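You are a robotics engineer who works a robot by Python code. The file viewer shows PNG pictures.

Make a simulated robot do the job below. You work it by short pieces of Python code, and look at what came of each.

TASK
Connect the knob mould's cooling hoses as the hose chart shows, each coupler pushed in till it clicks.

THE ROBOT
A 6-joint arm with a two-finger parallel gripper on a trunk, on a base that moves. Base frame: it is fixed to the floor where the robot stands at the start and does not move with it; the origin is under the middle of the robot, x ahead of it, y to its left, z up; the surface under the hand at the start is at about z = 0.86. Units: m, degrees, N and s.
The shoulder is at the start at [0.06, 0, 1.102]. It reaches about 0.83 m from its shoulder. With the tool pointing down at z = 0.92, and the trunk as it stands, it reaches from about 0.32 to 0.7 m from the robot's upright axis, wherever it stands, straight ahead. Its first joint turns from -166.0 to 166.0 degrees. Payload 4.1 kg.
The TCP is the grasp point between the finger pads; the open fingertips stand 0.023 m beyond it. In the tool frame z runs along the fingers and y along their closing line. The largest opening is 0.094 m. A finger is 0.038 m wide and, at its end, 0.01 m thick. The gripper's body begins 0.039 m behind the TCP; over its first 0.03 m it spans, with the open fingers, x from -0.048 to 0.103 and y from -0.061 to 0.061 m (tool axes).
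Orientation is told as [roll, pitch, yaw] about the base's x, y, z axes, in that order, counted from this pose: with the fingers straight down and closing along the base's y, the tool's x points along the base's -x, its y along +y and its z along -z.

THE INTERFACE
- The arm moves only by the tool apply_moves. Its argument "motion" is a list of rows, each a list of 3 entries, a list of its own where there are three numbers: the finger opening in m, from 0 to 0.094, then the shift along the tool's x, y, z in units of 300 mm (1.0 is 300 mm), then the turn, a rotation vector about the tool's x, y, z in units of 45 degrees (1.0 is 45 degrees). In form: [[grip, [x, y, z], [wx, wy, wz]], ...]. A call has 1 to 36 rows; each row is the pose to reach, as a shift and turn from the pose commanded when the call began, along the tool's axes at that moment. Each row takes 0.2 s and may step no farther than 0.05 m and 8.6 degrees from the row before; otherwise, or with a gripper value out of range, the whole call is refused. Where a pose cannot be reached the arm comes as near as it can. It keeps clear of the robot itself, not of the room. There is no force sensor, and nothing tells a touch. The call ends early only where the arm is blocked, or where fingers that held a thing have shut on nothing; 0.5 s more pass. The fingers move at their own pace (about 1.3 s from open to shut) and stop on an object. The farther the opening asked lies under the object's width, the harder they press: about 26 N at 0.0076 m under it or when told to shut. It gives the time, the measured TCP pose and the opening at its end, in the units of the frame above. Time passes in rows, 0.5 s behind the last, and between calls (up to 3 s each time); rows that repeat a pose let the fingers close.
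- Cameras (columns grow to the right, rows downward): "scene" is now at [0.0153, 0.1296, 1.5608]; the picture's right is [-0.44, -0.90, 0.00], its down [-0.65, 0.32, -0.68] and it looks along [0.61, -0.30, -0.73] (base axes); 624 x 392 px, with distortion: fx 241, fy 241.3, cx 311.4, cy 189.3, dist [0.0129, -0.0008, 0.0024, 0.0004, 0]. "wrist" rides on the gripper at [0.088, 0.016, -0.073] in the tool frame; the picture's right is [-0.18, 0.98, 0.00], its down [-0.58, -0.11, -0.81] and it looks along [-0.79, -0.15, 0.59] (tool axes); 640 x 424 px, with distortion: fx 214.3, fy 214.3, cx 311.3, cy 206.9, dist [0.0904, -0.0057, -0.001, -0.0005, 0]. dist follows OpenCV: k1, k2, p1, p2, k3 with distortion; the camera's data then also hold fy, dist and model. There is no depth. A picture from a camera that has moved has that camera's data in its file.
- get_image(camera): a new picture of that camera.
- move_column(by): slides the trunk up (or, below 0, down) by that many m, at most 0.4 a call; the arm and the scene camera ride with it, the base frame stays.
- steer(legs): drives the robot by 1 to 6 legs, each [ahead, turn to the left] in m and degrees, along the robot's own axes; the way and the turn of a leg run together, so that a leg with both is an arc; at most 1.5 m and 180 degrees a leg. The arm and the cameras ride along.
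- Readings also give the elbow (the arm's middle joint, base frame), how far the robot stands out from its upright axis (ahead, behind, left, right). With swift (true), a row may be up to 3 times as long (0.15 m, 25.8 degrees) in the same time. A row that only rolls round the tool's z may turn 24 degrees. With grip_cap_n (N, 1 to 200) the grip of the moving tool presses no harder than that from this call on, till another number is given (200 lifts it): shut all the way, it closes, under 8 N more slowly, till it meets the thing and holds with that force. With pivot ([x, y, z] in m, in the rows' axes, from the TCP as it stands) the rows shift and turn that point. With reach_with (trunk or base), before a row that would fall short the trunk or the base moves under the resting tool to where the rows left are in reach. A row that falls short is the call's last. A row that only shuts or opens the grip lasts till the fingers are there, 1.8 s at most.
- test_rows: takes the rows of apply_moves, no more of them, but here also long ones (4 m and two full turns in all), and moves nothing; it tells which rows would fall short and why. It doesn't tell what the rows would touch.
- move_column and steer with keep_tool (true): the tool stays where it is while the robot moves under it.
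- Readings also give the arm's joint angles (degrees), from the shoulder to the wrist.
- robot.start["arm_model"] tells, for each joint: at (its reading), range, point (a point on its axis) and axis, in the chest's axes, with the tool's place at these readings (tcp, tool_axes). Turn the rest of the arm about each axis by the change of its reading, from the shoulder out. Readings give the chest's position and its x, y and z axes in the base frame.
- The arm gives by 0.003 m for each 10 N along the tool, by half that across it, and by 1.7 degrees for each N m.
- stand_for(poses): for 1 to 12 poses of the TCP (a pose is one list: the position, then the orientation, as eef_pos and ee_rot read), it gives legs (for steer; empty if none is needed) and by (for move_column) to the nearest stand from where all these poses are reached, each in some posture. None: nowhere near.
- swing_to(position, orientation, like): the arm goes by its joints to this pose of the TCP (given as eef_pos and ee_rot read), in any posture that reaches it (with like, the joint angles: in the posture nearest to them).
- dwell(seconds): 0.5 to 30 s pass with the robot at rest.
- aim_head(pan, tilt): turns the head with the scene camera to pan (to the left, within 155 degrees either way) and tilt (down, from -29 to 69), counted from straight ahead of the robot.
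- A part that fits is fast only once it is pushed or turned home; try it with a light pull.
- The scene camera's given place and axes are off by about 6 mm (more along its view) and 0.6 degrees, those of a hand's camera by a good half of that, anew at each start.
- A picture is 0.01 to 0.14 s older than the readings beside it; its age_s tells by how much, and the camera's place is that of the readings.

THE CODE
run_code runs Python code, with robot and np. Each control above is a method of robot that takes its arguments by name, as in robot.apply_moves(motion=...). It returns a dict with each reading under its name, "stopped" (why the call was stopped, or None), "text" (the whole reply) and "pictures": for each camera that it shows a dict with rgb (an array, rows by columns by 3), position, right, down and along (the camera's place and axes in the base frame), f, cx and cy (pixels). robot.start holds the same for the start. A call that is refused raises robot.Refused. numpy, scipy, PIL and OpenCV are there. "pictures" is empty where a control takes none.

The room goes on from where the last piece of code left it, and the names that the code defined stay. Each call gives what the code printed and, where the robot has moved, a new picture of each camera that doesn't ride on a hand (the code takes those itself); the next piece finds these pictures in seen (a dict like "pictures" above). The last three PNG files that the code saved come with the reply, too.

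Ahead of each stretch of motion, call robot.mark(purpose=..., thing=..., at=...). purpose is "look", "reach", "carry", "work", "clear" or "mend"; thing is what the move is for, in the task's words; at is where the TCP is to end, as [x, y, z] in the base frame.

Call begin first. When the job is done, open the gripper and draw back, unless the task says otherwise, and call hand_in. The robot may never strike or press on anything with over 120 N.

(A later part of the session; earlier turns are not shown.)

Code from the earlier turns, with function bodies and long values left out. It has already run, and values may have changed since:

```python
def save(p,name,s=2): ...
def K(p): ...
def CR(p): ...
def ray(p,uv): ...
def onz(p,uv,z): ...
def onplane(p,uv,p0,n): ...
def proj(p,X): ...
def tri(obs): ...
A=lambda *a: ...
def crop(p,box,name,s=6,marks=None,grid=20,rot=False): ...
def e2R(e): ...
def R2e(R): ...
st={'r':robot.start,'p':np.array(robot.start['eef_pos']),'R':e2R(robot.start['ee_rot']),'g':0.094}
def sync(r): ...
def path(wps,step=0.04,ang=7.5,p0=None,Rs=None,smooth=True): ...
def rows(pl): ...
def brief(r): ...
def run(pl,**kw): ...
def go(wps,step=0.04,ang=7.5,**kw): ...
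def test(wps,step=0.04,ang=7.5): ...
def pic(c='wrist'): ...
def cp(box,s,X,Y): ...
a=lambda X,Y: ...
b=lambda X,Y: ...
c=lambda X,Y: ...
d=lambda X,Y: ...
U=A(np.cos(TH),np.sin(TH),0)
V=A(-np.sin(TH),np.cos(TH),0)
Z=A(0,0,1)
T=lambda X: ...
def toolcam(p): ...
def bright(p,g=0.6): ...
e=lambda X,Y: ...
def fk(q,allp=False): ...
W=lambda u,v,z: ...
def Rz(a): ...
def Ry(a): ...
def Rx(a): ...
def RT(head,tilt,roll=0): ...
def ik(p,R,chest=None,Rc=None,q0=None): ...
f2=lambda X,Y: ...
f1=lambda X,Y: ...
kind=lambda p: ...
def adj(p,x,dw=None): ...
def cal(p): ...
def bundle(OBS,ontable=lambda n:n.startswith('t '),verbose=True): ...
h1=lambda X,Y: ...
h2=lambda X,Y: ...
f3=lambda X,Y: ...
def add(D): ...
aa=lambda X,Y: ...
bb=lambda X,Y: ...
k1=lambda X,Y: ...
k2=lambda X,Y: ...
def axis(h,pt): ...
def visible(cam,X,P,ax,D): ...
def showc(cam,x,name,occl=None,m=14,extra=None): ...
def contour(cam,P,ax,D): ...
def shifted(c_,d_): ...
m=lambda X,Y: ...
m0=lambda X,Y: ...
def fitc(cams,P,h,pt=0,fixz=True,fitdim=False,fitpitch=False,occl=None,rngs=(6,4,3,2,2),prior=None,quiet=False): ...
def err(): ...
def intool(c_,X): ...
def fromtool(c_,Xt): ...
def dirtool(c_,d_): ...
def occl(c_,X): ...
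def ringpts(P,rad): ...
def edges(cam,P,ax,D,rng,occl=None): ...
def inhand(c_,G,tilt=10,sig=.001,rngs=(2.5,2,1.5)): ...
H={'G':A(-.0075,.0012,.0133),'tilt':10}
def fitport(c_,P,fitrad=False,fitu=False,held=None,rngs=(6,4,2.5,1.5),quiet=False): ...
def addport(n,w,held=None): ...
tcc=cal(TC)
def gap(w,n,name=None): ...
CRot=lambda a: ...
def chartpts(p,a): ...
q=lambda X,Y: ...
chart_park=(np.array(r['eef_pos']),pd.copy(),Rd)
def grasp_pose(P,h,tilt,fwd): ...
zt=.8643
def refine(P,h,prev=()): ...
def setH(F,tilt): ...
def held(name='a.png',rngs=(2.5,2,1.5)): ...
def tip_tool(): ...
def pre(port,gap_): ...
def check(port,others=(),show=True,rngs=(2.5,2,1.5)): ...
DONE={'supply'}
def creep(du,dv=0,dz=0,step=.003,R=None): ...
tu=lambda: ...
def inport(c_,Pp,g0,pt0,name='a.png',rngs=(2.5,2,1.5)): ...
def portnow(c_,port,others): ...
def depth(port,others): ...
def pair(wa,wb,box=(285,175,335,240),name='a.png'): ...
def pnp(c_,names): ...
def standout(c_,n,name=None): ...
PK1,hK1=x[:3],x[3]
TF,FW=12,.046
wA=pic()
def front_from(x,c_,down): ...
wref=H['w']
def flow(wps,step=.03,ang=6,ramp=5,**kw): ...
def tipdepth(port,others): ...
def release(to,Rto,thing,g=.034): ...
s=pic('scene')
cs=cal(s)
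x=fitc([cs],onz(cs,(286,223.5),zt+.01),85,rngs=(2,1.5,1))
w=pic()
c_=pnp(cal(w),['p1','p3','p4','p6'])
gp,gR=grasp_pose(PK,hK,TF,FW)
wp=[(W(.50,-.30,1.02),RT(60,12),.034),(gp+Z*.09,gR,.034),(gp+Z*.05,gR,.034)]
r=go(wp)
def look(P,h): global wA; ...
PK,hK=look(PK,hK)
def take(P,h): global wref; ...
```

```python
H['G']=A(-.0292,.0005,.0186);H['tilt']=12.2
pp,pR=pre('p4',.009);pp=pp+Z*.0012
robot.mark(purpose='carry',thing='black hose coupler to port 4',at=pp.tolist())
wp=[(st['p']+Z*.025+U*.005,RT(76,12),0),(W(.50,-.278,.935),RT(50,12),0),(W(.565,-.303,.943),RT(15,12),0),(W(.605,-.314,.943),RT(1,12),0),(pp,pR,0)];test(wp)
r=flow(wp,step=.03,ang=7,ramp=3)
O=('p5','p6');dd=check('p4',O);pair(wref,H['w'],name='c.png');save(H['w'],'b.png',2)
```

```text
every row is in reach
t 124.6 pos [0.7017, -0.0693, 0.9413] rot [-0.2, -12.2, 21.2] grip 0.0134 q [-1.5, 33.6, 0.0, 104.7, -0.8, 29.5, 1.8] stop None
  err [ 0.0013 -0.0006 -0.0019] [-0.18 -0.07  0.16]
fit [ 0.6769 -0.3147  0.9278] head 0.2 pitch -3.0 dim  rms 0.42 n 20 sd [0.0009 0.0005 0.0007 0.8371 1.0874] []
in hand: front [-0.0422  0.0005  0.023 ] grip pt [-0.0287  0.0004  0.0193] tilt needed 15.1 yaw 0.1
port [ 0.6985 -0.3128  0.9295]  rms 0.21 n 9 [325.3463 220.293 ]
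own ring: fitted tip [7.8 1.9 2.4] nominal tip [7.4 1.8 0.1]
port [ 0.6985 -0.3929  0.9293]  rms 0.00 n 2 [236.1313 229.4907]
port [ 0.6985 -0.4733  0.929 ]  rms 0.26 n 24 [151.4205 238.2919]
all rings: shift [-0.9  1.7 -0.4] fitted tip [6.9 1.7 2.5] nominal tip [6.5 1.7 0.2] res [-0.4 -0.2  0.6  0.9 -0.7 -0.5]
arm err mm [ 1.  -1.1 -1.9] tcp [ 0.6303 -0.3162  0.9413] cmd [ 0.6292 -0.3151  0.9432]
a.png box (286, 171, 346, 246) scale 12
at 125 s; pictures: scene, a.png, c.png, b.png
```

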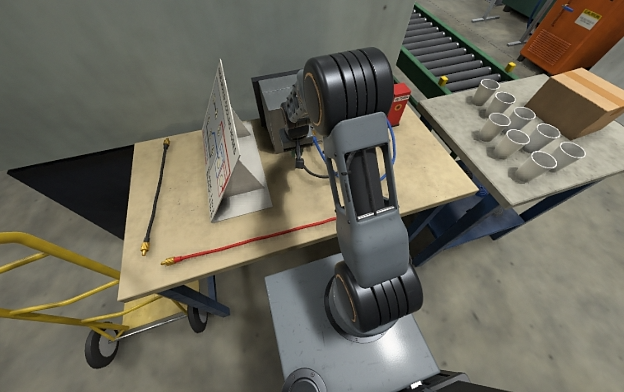

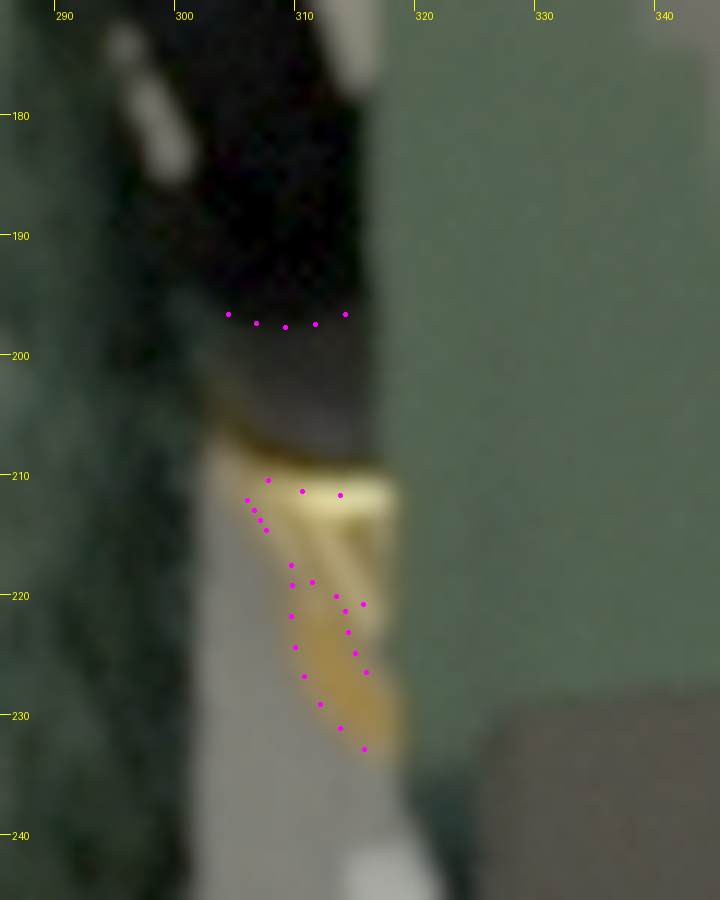

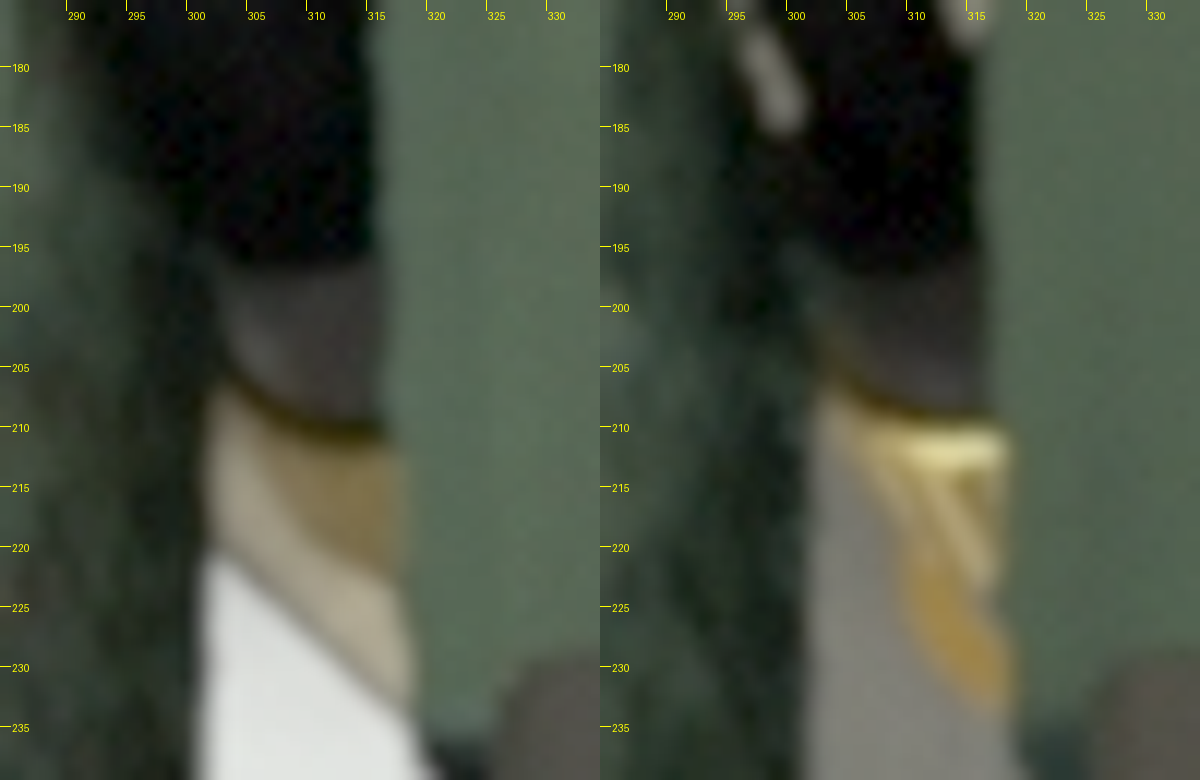

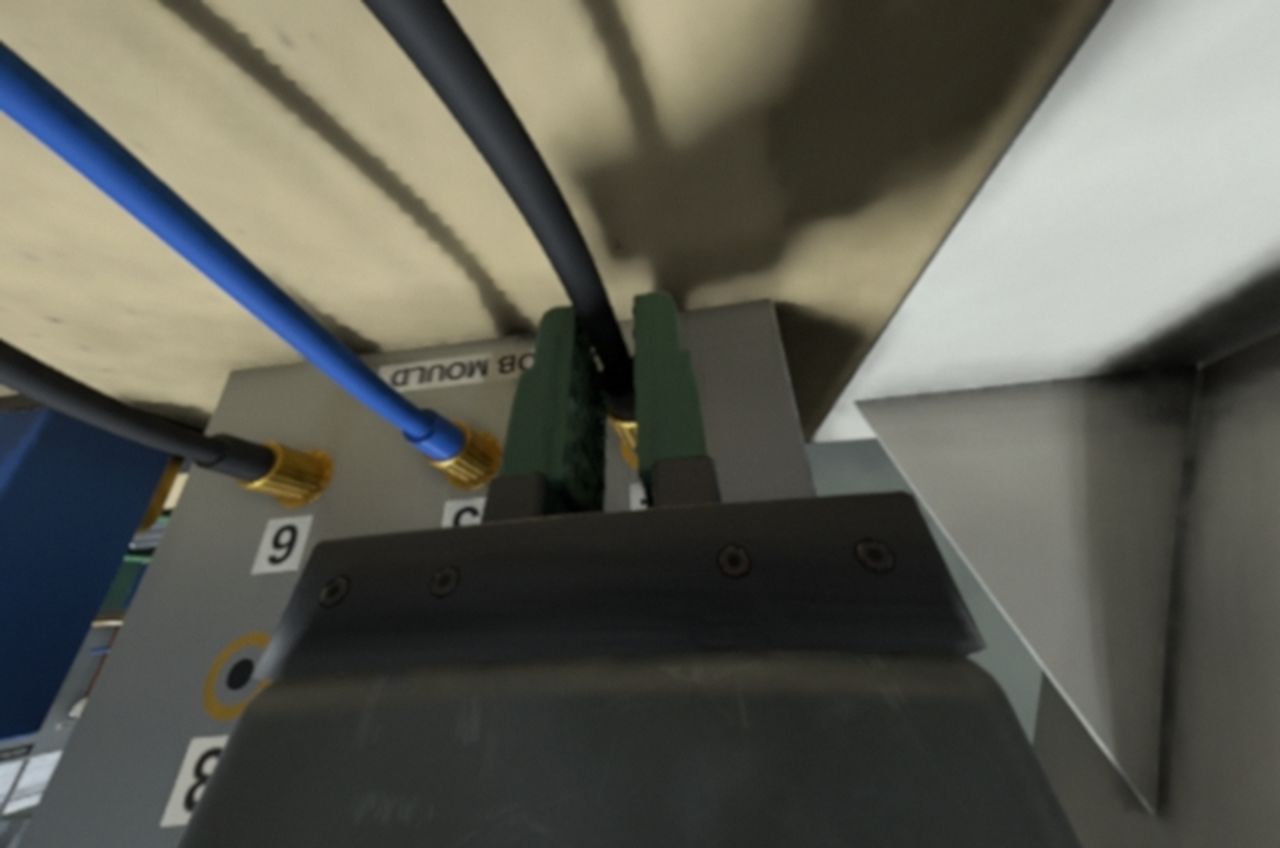

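```python
robot.mark(purpose='work',thing='black hose coupler into port 4',at=(st['p']+U*.022).tolist())
r=creep(.004,.0016,.0002,step=.002)
O=('p3','p6');dd=check('p4',O,show=False);pair(wref,H['w']);tipdepth('p4',O)
```

```text
t 125.3 pos [0.7047, -0.0676, 0.942] rot [-0.2, -12.2, 21.3] grip 0.0134 q [-1.7, 34.1, 0.0, 103.7, -0.9, 30.0, 1.9] stop None
  err [ 0.0012 -0.0019 -0.0014] [-0.18 -0.07  0.26]
fit [ 0.6811 -0.3135  0.9289] head 0.3 pitch -3.1 dim  rms 0.42 n 20 sd [0.0009 0.0005 0.0006 0.8323 1.0533] []
in hand: front [-0.0423  0.0005  0.0229] grip pt [-0.0288  0.0005  0.0193] tilt needed 15.2 yaw 0.0
port [ 0.6985 -0.3132  0.9299]  rms 0.09 n 12 [322.6749 218.2703]
own ring: fitted tip [3.7 0.1 1.8] nominal tip [ 3.3  0.1 -0.4]
port [ 0.6985 -0.4735  1.0049]  rms 0.09 n 53 [112.2622 337.3547]
port [ 0.6985 -0.4733  0.9299]  rms 0.25 n 25 [145.6499 237.    ]
all rings: shift [-0.6  1.  -0.1] fitted tip [ 3.1 -0.2  1.8] nominal tip [ 2.7 -0.2 -0.4] res [ 0.4  0.5 -0.2 -0.6 -1.3 -0.6]
arm err mm [ 0.4 -2.2 -1.4] tcp [ 0.6337 -0.3157  0.942 ] cmd [ 0.6332 -0.3135  0.9434]
   depth -3.2  dv -0.8 dz -0.4 arm err [ 0.4 -2.2 -1.4] tcp u 0.6337 cmd u 0.6332
at 125 s; pictures: scene, a.png
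```

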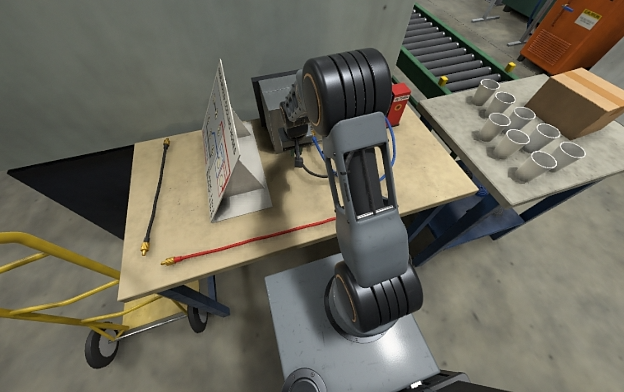

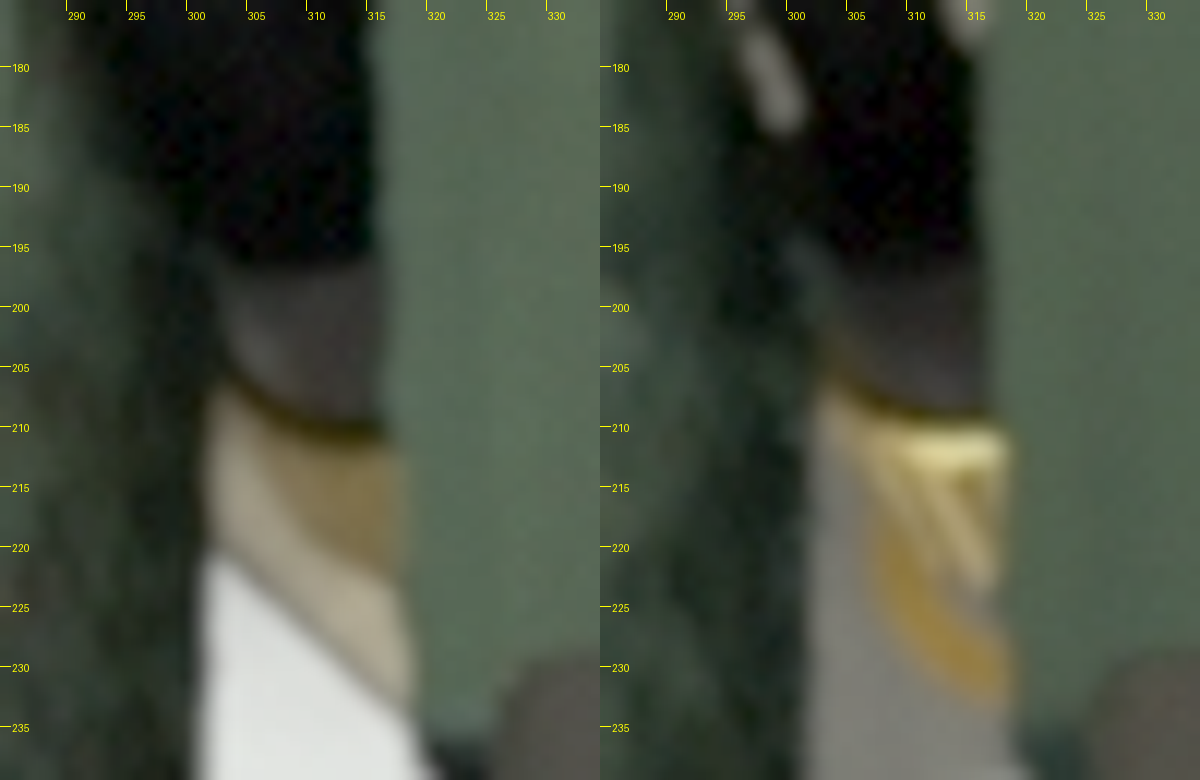

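```python
def seat(port,O,gap_,dv=0,dz=0):
    creep(gap_+.0065,dv,dz,step=.0027);dp=tipdepth(port,O)
    if dp<.003: print('not entered');return False
    creep(.0165-dp+.005+err()@U,step=.003);dp=tipdepth(port,O)
    for i in range(3):
        e=-err()@U
        if e>.0085: break
        creep(min(.003,.0098-e),step=.003);d2=tipdepth(port,O);adv=d2-dp;dp=d2
        if adv<.0008 and dp>.0135: break
    wa=H['w']
    if dp<.0135: print('not home');return False
    creep(err()@U-.004,step=.007);d2=tipdepth(port,O);pair(wa,H['w']);print('pull moved %.1f mm'%((dp-d2)*1e3));return dp-d2<.0008
print(seat('p4',O,.0027))
```

```text
t 126.4 pos [0.7107, -0.0637, 0.9415] rot [-0.2, -11.9, 21.2] grip 0.0134 q [-1.7, 35.1, 0.0, 101.9, -0.9, 31.2, 2.1] stop None
  err [-0.0014 -0.0012 -0.0019] [-0.29  0.21  0.16]
   depth 2.7  dv -1.2 dz -0.0 arm err [-1.8 -0.7 -1.9] tcp u 0.6407 cmd u 0.6424
not entered
False
at 126 s; pictures: scene
```

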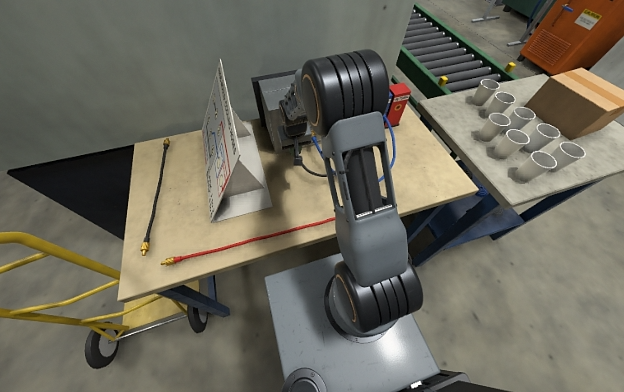

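```python
def home(port,O,dp):
    creep(.0165-dp+.005+err()@U,step=.003);dp=tipdepth(port,O)
    for i in range(3):
        e=-err()@U
        if e>.0085: break
        creep(min(.003,.0098-e),step=.003);d2=tipdepth(port,O);adv=d2-dp;dp=d2
        if adv<.0008 and dp>.0135: break
    wa=H['w']
    if dp<.0135: print('not home');return False
    u1=tu();creep(err()@U-.004,step=.007);d2=tipdepth(port,O);pair(wa,H['w']);print('pull moved %.1f mm (readings %.1f)'%((dp-d2)*1e3,(u1-tu())*1e3));return u1-tu()<.001
u0=tu();creep(.005,step=.0025);dp=tipdepth('p4',O)
if tu()-u0>.0025: print(home('p4',O,dp+.0007))
```

```text
t 127.0 pos [0.7139, -0.062, 0.9425] rot [-0.2, -11.8, 21.3] grip 0.0133 q [-1.6, 35.8, 0.0, 100.7, -0.7, 31.7, 1.6] stop None
  err [-0.0029 -0.0013 -0.0009] [-0.33  0.3   0.26]
   depth 6.8  dv -1.1 dz -0.2 arm err [-3.2 -0.2 -0.9] tcp u 0.6443 cmd u 0.6474
t 128.3 pos [0.7207, -0.0607, 0.9415] rot [-0.2, -11.2, 21.4] grip 0.0134 q [-1.6, 37.2, 0.0, 98.2, -0.7, 33.5, 1.7] stop None
  err [-0.0061 -0.0039 -0.0019] [-0.54  0.86  0.36]
   depth 13.7  dv -1.0 dz 0.8 arm err [-7.1 -1.4 -1.9] tcp u 0.6511 cmd u 0.6582
t 128.8 pos [0.7231, -0.0582, 0.942] rot [-0.2, -11.1, 21.3] grip 0.0138 q [-1.7, 37.6, 0.0, 97.5, -0.7, 33.9, 1.8] stop None
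  err [-0.0062 -0.0024 -0.0014] [-0.58  0.96  0.26]
   depth 15.6  dv -1.3 dz 0.7 arm err [-6.7  0.  -1.4] tcp u 0.6542 cmd u 0.6609
t 129.3 pos [0.7232, -0.0581, 0.9422] rot [-0.2, -10.8, 21.2] grip 0.0137 q [-1.7, 37.8, 0.0, 97.0, -0.9, 34.5, 2.1] stop None
  err [-0.0089 -0.0033 -0.0012] [-0.69  1.24  0.16]
   depth 15.6  dv -1.3 dz 1.2 arm err [-9.5  0.1 -1.2] tcp u 0.6543 cmd u 0.6639
t 129.9 pos [0.7229, -0.0584, 0.9416] rot [-0.3, -12.1, 21.3] grip 0.0137 q [-1.7, 36.6, 0.0, 99.2, -0.9, 32.0, 2.0] stop None
  err [ 0.0034  0.0012 -0.0018] [-0.31 -0.01  0.24]
   depth 15.6  dv -1.3 dz 0.2 arm err [ 3.6 -0.1 -1.8] tcp u 0.6540 cmd u 0.6503
pull moved -0.0 mm (readings 0.4)
True
at 130 s; pictures: scene, a.png
```

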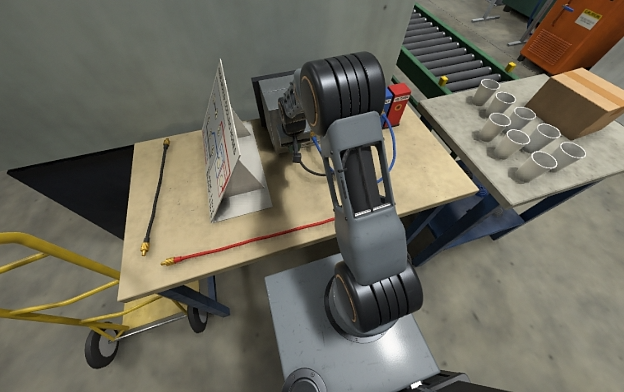

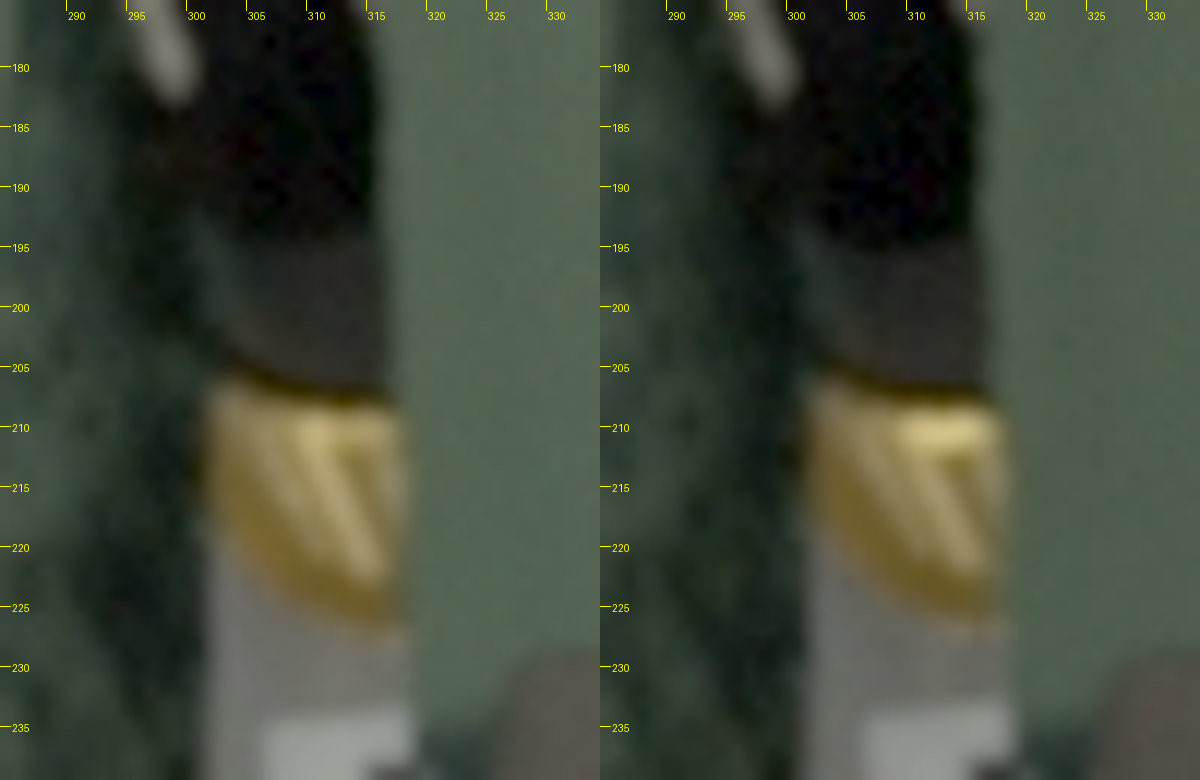

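```python
r=release(W(.60,-.36,1.04),RT(-8,12),'black hose coupler in port 4');DONE.add('p4')
w=pic();c_=pnp(cal(w),['p1','p2','p3','p4','p5','p6']);[standout(c_,n) for n in('p4','p5','p6')];save(w,'c.png',2)
PR=W(.378,-.511,.8743);hR=-92
gp,gR=grasp_pose(PR,hR,TF,FW)
robot.mark(purpose='reach',thing='red hose coupler',at=gp.tolist())
wp=[(W(.47,-.44,1.02),RT(-60,12),.034),(gp+Z*.09+U*.012-V*.005,RT(-88,12),.034),(gp+Z*.05,gR,.034)];test(wp+[(gp,gR,.03)])
```

```text
t 132.0 pos [0.6881, -0.1229, 1.0406] rot [0.0, -12.5, 13.2] grip 0.0344 q [3.9, 18.3, 0.0, 108.9, -1.2, 40.6, 4.5] stop None
  err [-0.0011 -0.0018  0.0006] [ 0.11 -0.49  0.2 ]
pnp [ 1.2 -0.5 -1.1 -1.4 -0.   0.6] res 2.4
p4 shoulder stands out mm [21.  20.9 21.1 21.  21.3] median 21.0
p5 shoulder stands out mm [20.6 21.  21.4 21.4 20.7] median 21.0
p6 shoulder stands out mm [21.3 20.9 21.2 21.6 20.9] median 21.2
every row is in reach
at 132 s; pictures: scene, c.png
```

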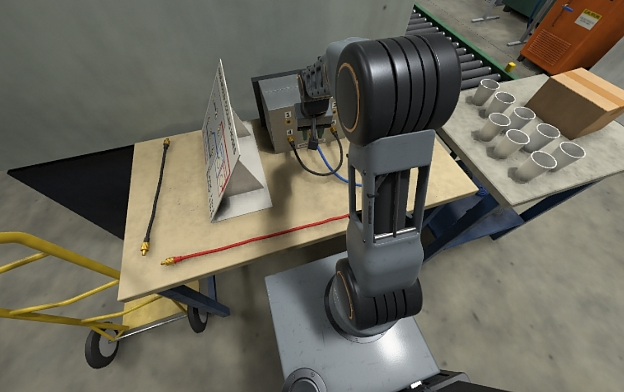

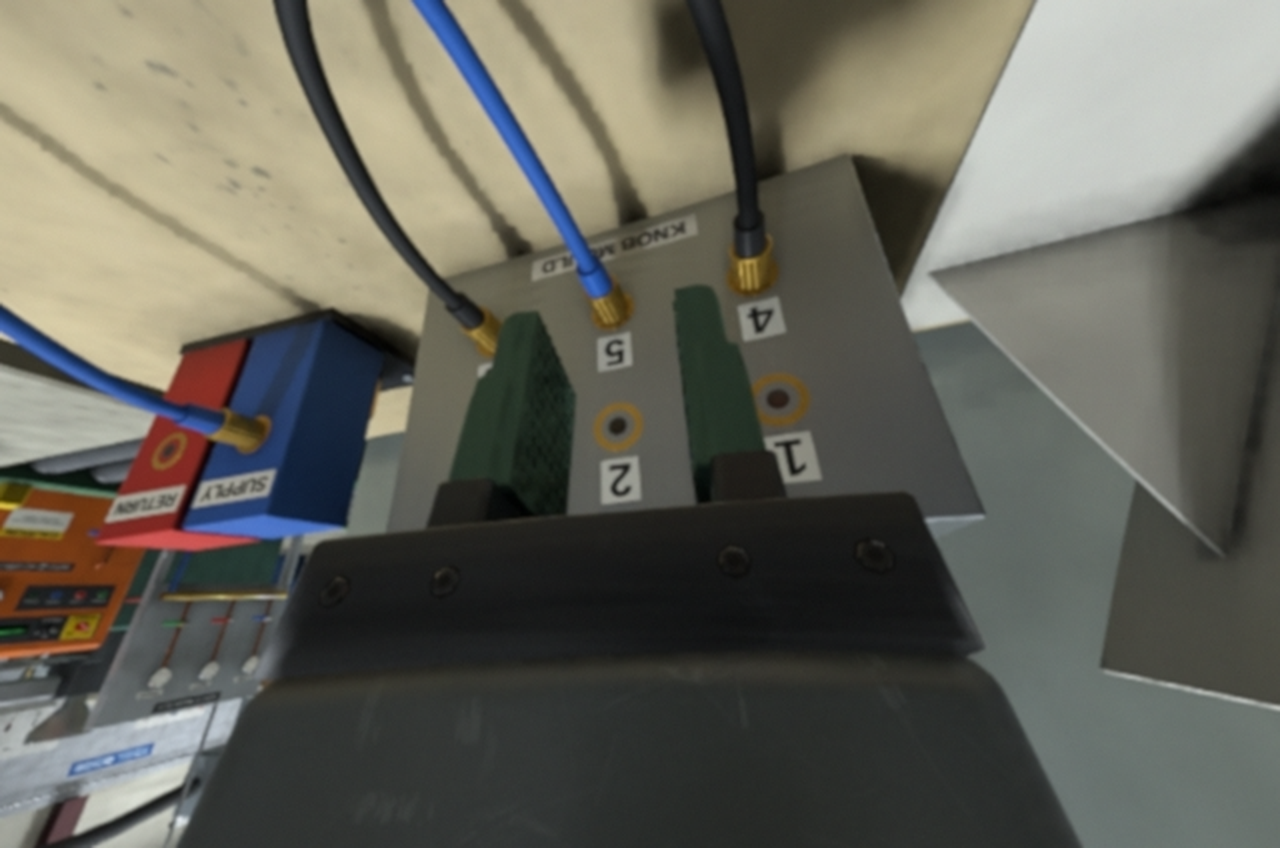

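```python
r=go(wp)
PR,hR=look(PR,hR)
```

```text
t 135.1 pos [0.5212, -0.3001, 0.9352] rot [0.0, -11.9, -70.8] grip 0.0344 q [23.2, 11.1, 0.0, 145.2, -30.4, 22.3, 96.6] stop None
  err [ 0.0002 -0.002  -0.0009] [0.09 0.03 0.2 ]
fit [ 0.378  -0.5104  0.8743] head -91.8 pitch -0.0 dim  rms 0.39 n 77 sd [0.0002 0.0002 0.     0.4258 0.001 ] []
fit [ 0.3778 -0.5117  0.8732] head -91.7 pitch 0.0 dim  rms 0.38 n 77 sd [0.0003 0.001  0.0009 0.4153 0.001 ] []
fit [ 0.378  -0.5102  0.8743] head -91.8 pitch -0.5 dim  rms 0.38 n 77 sd [0.0002 0.0003 0.     0.416  0.5174] []
a.png box (281, 105, 339, 183) scale 11
at 135 s; pictures: scene, a.png, b.png
```

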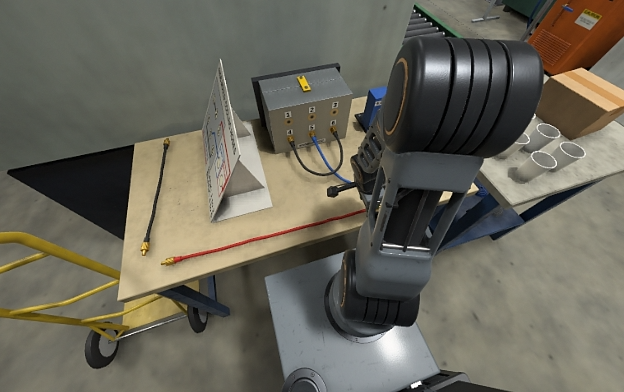

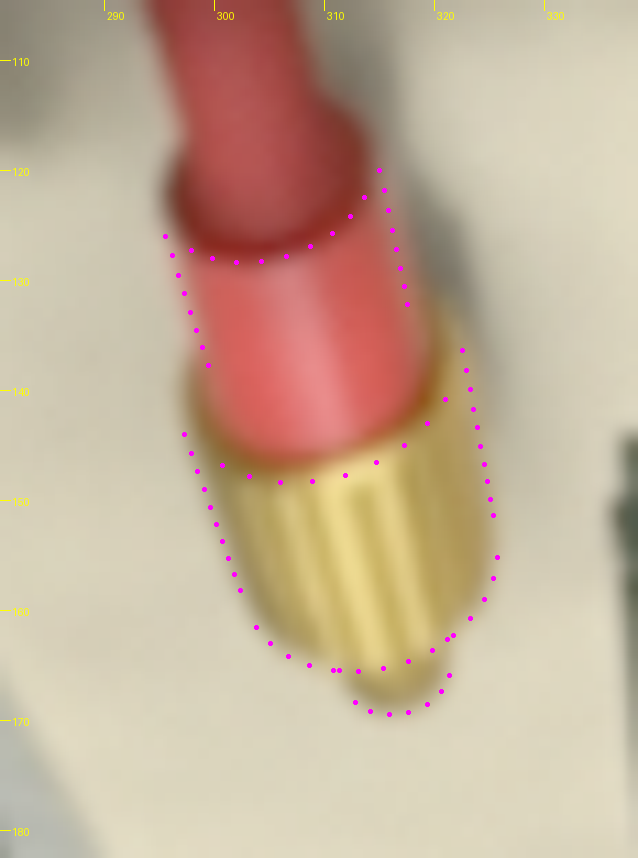

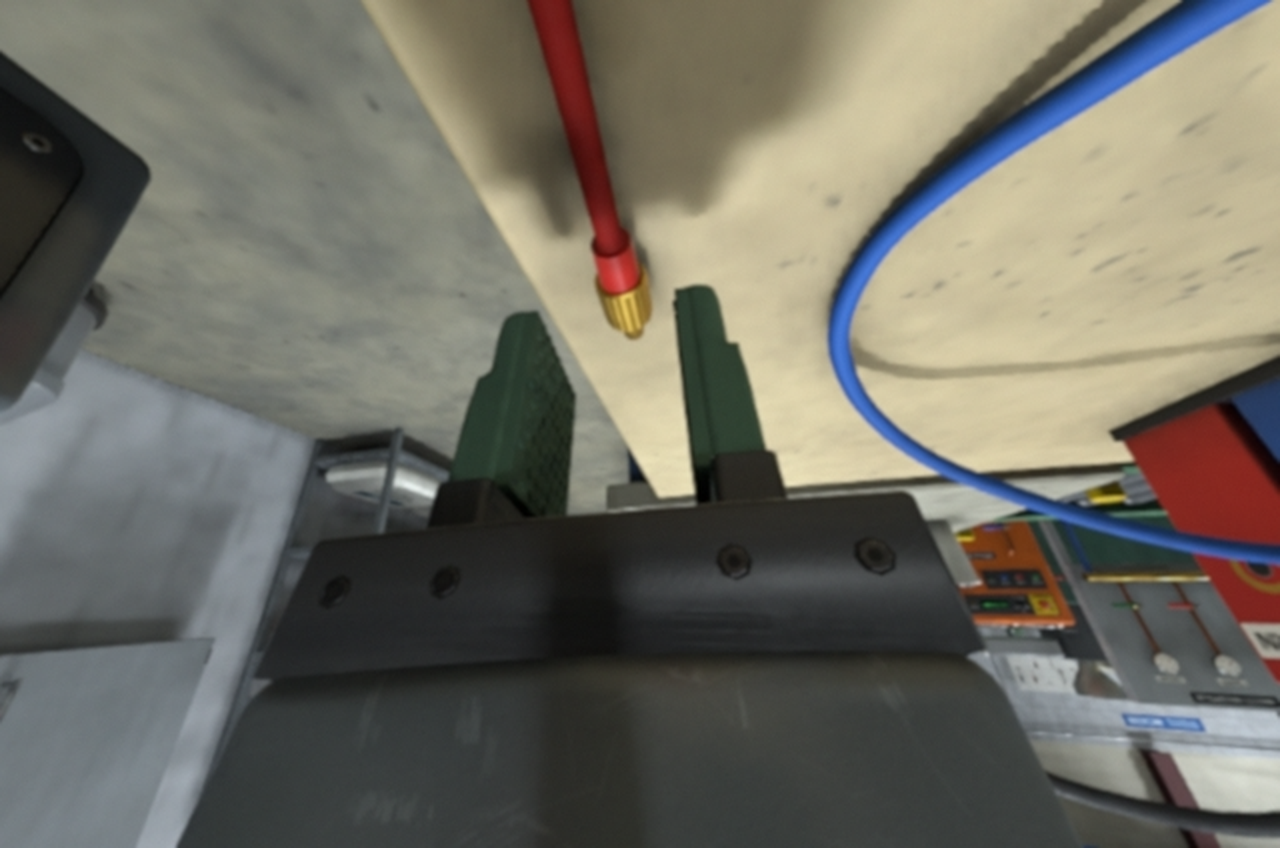

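```python
take(PR,hR)
```

```text
t 136.2 pos [0.5207, -0.2973, 0.8863] rot [0.0, -11.8, -70.9] grip 0.029 q [22.5, 21.8, 0.0, 144.8, -50.9, 14.4, 118.9] stop None
  err [ 0.0001 -0.0005 -0.0003] [ 0.19  0.07 -0.16]
fit [ 0.378  -0.5055  0.8743] head -92.8 pitch -0.0 dim  rms 0.49 n 70 sd [0.0002 0.0003 0.     0.4477 0.001 ] []
fit [ 0.377  -0.5123  0.8715] head -91.8 pitch 0.0 dim  rms 0.34 n 147 sd [0.0002 0.001  0.0004 0.2995 0.001 ] [ 0.0007 -0.0001  0.0009]
a.png box (259, 144, 370, 262) scale 7
   fwd 41.0 side -0.2 down 10.7 in tool [-0.038  -0.0001  0.0188]
   fwd 47.9 side -1.6 down 13.5 in tool [-0.0441 -0.0008  0.023 ]
tcp [ 0.3796 -0.4642  0.8863] head -91.74322030869735
F [-0.0415 -0.0004  0.0211] fwd 44.9 down 12.2
t 136.9 pos [0.5191, -0.2967, 0.8852] rot [0.0, -11.6, -70.9] grip 0.0134 q [22.6, 21.7, 0.0, 145.0, -50.5, 14.2, 118.4] stop None
  err [-0.0015  0.0001 -0.0014] [ 0.38  0.13 -0.16]
fit [ 0.3769 -0.5088  0.8732] head -91.9 pitch -1.0 dim  rms 0.25 n 19 sd [0.0004 0.0009 0.0006 0.8018 0.8928] []
in hand: front [-0.0415  0.0005  0.0211] grip pt [-0.0278  0.0005  0.018 ] tilt needed 12.5 yaw -0.1
b.png box (280, 164, 352, 242) scale 11
at 137 s; pictures: scene, a.png, b.png
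```

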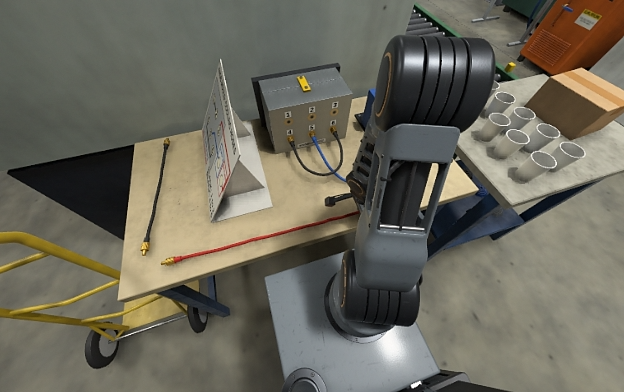

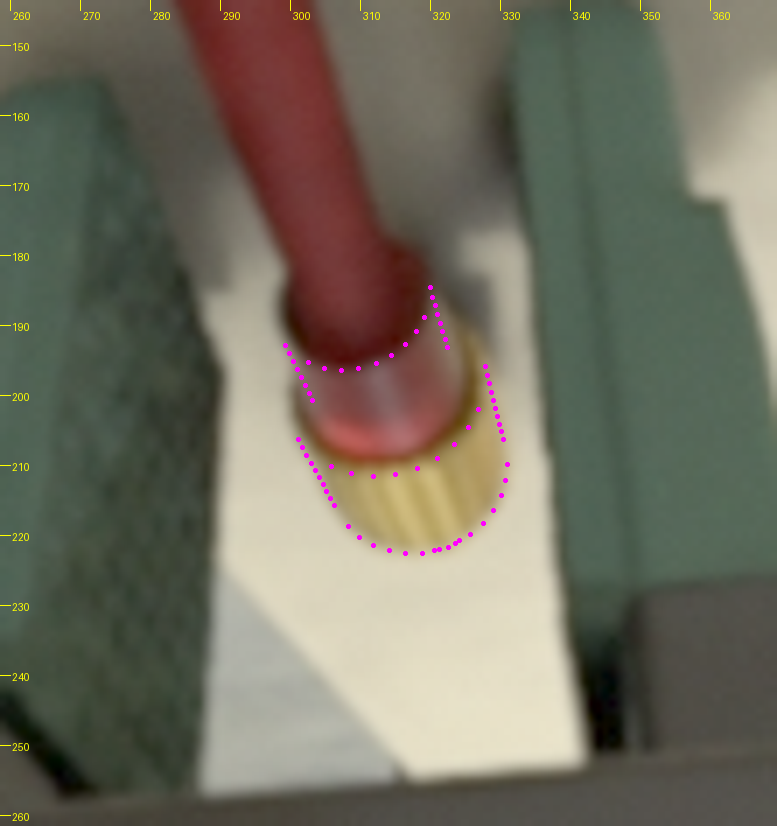

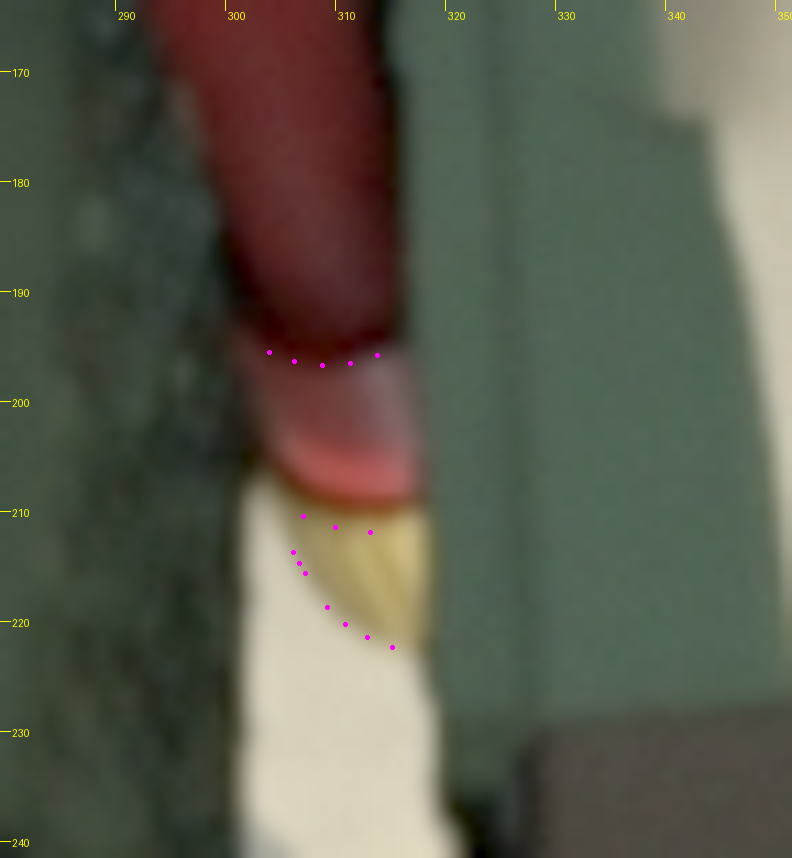

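```python
H['G']=A(-.0284,.0005,.0183);H['tilt']=12.1
pp,pR=pre('return',.011);pp=pp+Z*.0012
robot.mark(purpose='carry',thing='red hose coupler to RETURN',at=pp.tolist())
wp=[(st['p']+Z*.04+U*.012-V*.008,RT(-88,12),0),(W(.49,-.56,1.02),RT(-65,12),0),(W(.56,-.70,1.02),RT(-30,12),0),(W(.595,-.731,.985),RT(-3,12),0),(pp,pR,0)];test(wp)
r=flow(wp,step=.03,ang=7,ramp=4)
O=('supply','p6');dd=check('return',O);pair(wref,H['w'],name='c.png');save(H['w'],'b.png',2)
```

```text
every row is in reach
t 141.6 pos [0.847, -0.4568, 0.9771] rot [0.0, -12.2, 20.8] grip 0.0134 q [41.6, 56.5, 0.0, 55.7, 9.3, 59.1, -45.9] stop None
  err [-0.0009 -0.0007 -0.0005] [ 0.04 -0.09 -0.2 ]
fit [ 0.6734 -0.7284  0.966 ] head 0.1 pitch -0.6 dim  rms 0.41 n 21 sd [0.0009 0.0005 0.0006 0.8217 0.9868] []
in hand: front [-0.0423  0.0007  0.0214] grip pt [-0.0286  0.0007  0.0183] tilt needed 12.6 yaw 0.1
port [ 0.6985 -0.7296  0.965 ]  rms 0.22 n 13 [322.5818 220.9217]
own ring: fitted tip [11.3 -1.2 -0.8] nominal tip [11.5 -0.9 -1. ]
port [ 0.6985 -0.6555  0.9654]  rms 0.19 n 24 [414.9253 211.8175]
numpy/_core/fromnumeric.py:3860: RuntimeWarning: Mean of empty slice.
  return _methods._mean(a, axis=axis, dtype=dtype,
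numpy/_core/_methods.py:144: RuntimeWarning: invalid value encountered in scalar divide
  ret = ret.dtype.type(ret / rcount)
port [ 0.6985 -0.4738  0.93  ]  rms nan n 0 [721.5184 128.7625]
all rings: shift [ 0.  -0.1  0.4] fitted tip [11.4 -0.9 -1. ] nominal tip [11.6 -0.6 -1.2] res [-1.3 -2.   0.6  1.8  0.8 -0.5]
arm err mm [-1.1 -0.3 -0.5] tcp [ 0.627  -0.73    0.9771] cmd [ 0.6281 -0.7297  0.9776]
a.png box (286, 171, 346, 248) scale 11
at 142 s; pictures: scene, a.png, c.png, b.png
```

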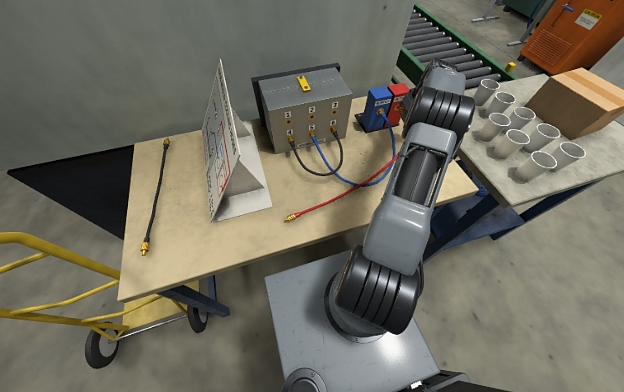

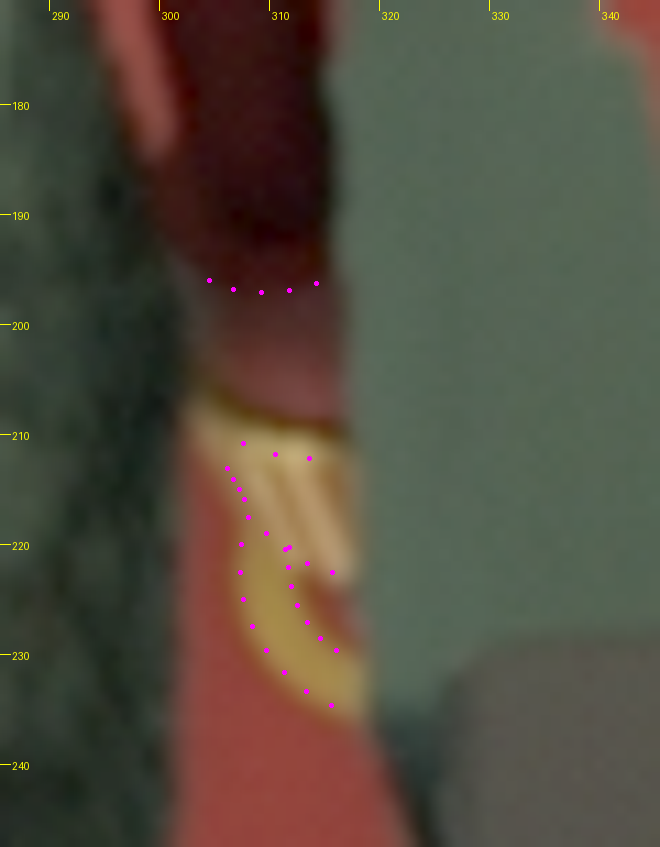

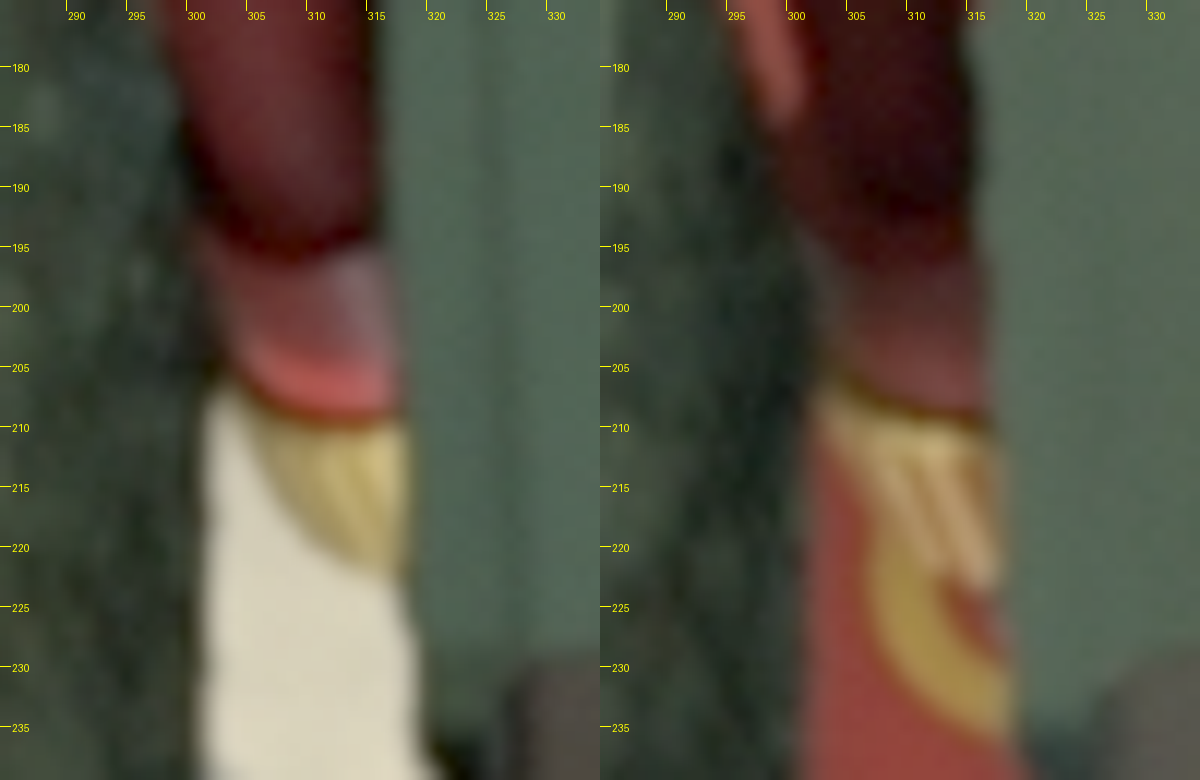

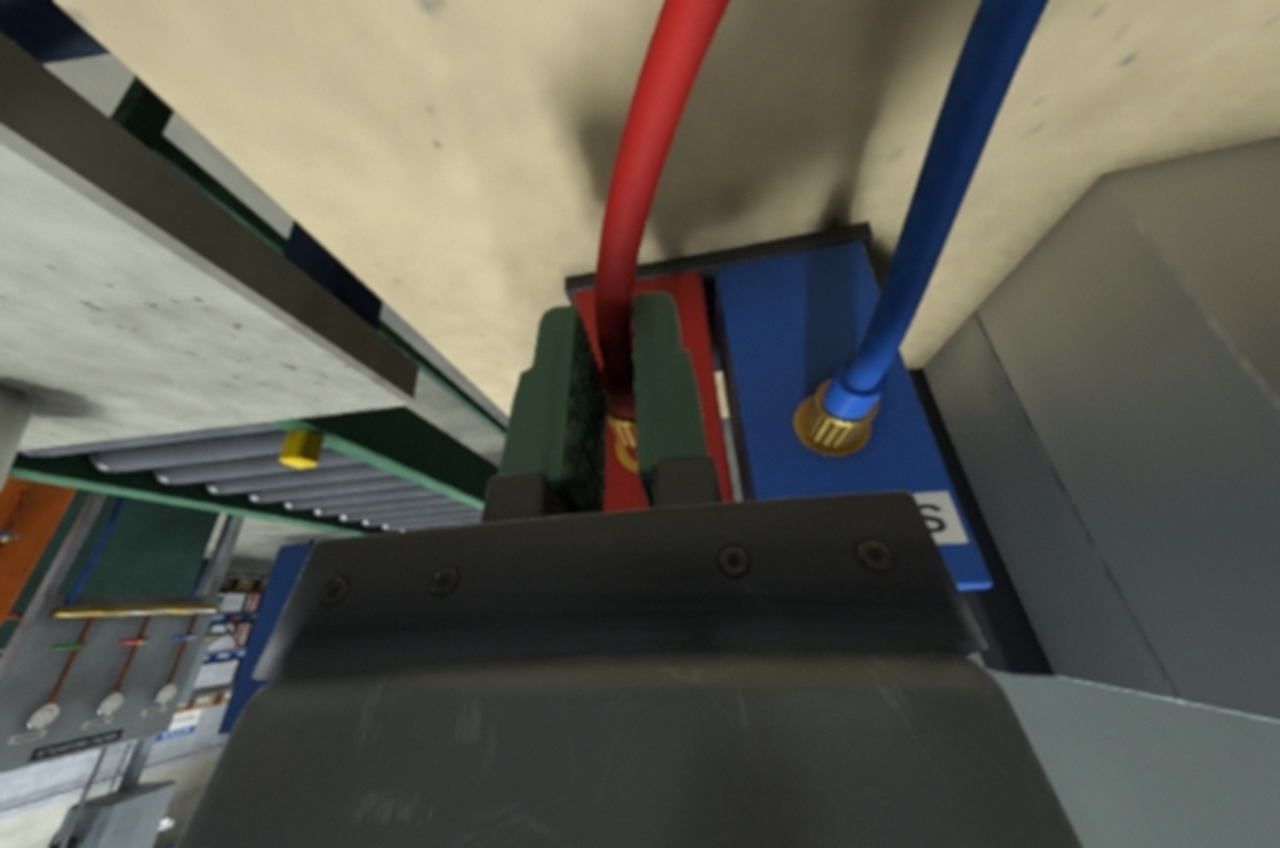

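```python
robot.mark(purpose='work',thing='red hose coupler into RETURN',at=(st['p']+U*.026).tolist())
r=creep(.0075,-.0008,-.0007,step=.003)
O=('supply',);dd=check('return',O,show=False);pair(wref,H['w']);print(proj(tcc,tip_tool()))
```

```text
t 142.6 pos [0.8559, -0.4548, 0.9759] rot [0.0, -12.2, 20.8] grip 0.0134 q [41.1, 58.6, 0.0, 52.1, 9.1, 60.6, -45.1] stop None
  err [ 0.0007 -0.0006 -0.001 ] [ 0.04 -0.09 -0.2 ]
fit [ 0.6837 -0.7304  0.9632] head 0.1 pitch -0.7 dim  rms 0.42 n 20 sd [0.0009 0.0005 0.0006 0.8542 1.0607] []
in hand: front [-0.0422  0.0008  0.0214] grip pt [-0.0286  0.0007  0.0184] tilt needed 12.6 yaw 0.2
port [ 0.6985 -0.7311  0.9635]  rms 0.21 n 10 [321.6619 217.9107]
own ring: fitted tip [ 1.  -0.7  0.5] nominal tip [ 1.1 -0.4  0.2]
port [ 0.6985 -0.6574  0.9642]  rms 0.20 n 30 [419.1172 208.2669]
all rings: shift [ 0.1 -1.8 -0.5] fitted tip [ 1.1 -0.6  1. ] nominal tip [ 1.2 -0.3  0.7] res [ 0.1 -0.9  0.4  1.4]
arm err mm [ 0.5 -0.8 -1. ] tcp [ 0.6361 -0.7313  0.9759] cmd [ 0.6356 -0.7305  0.9769]
[[321.8949 217.1054]]
at 143 s; pictures: scene, a.png
```

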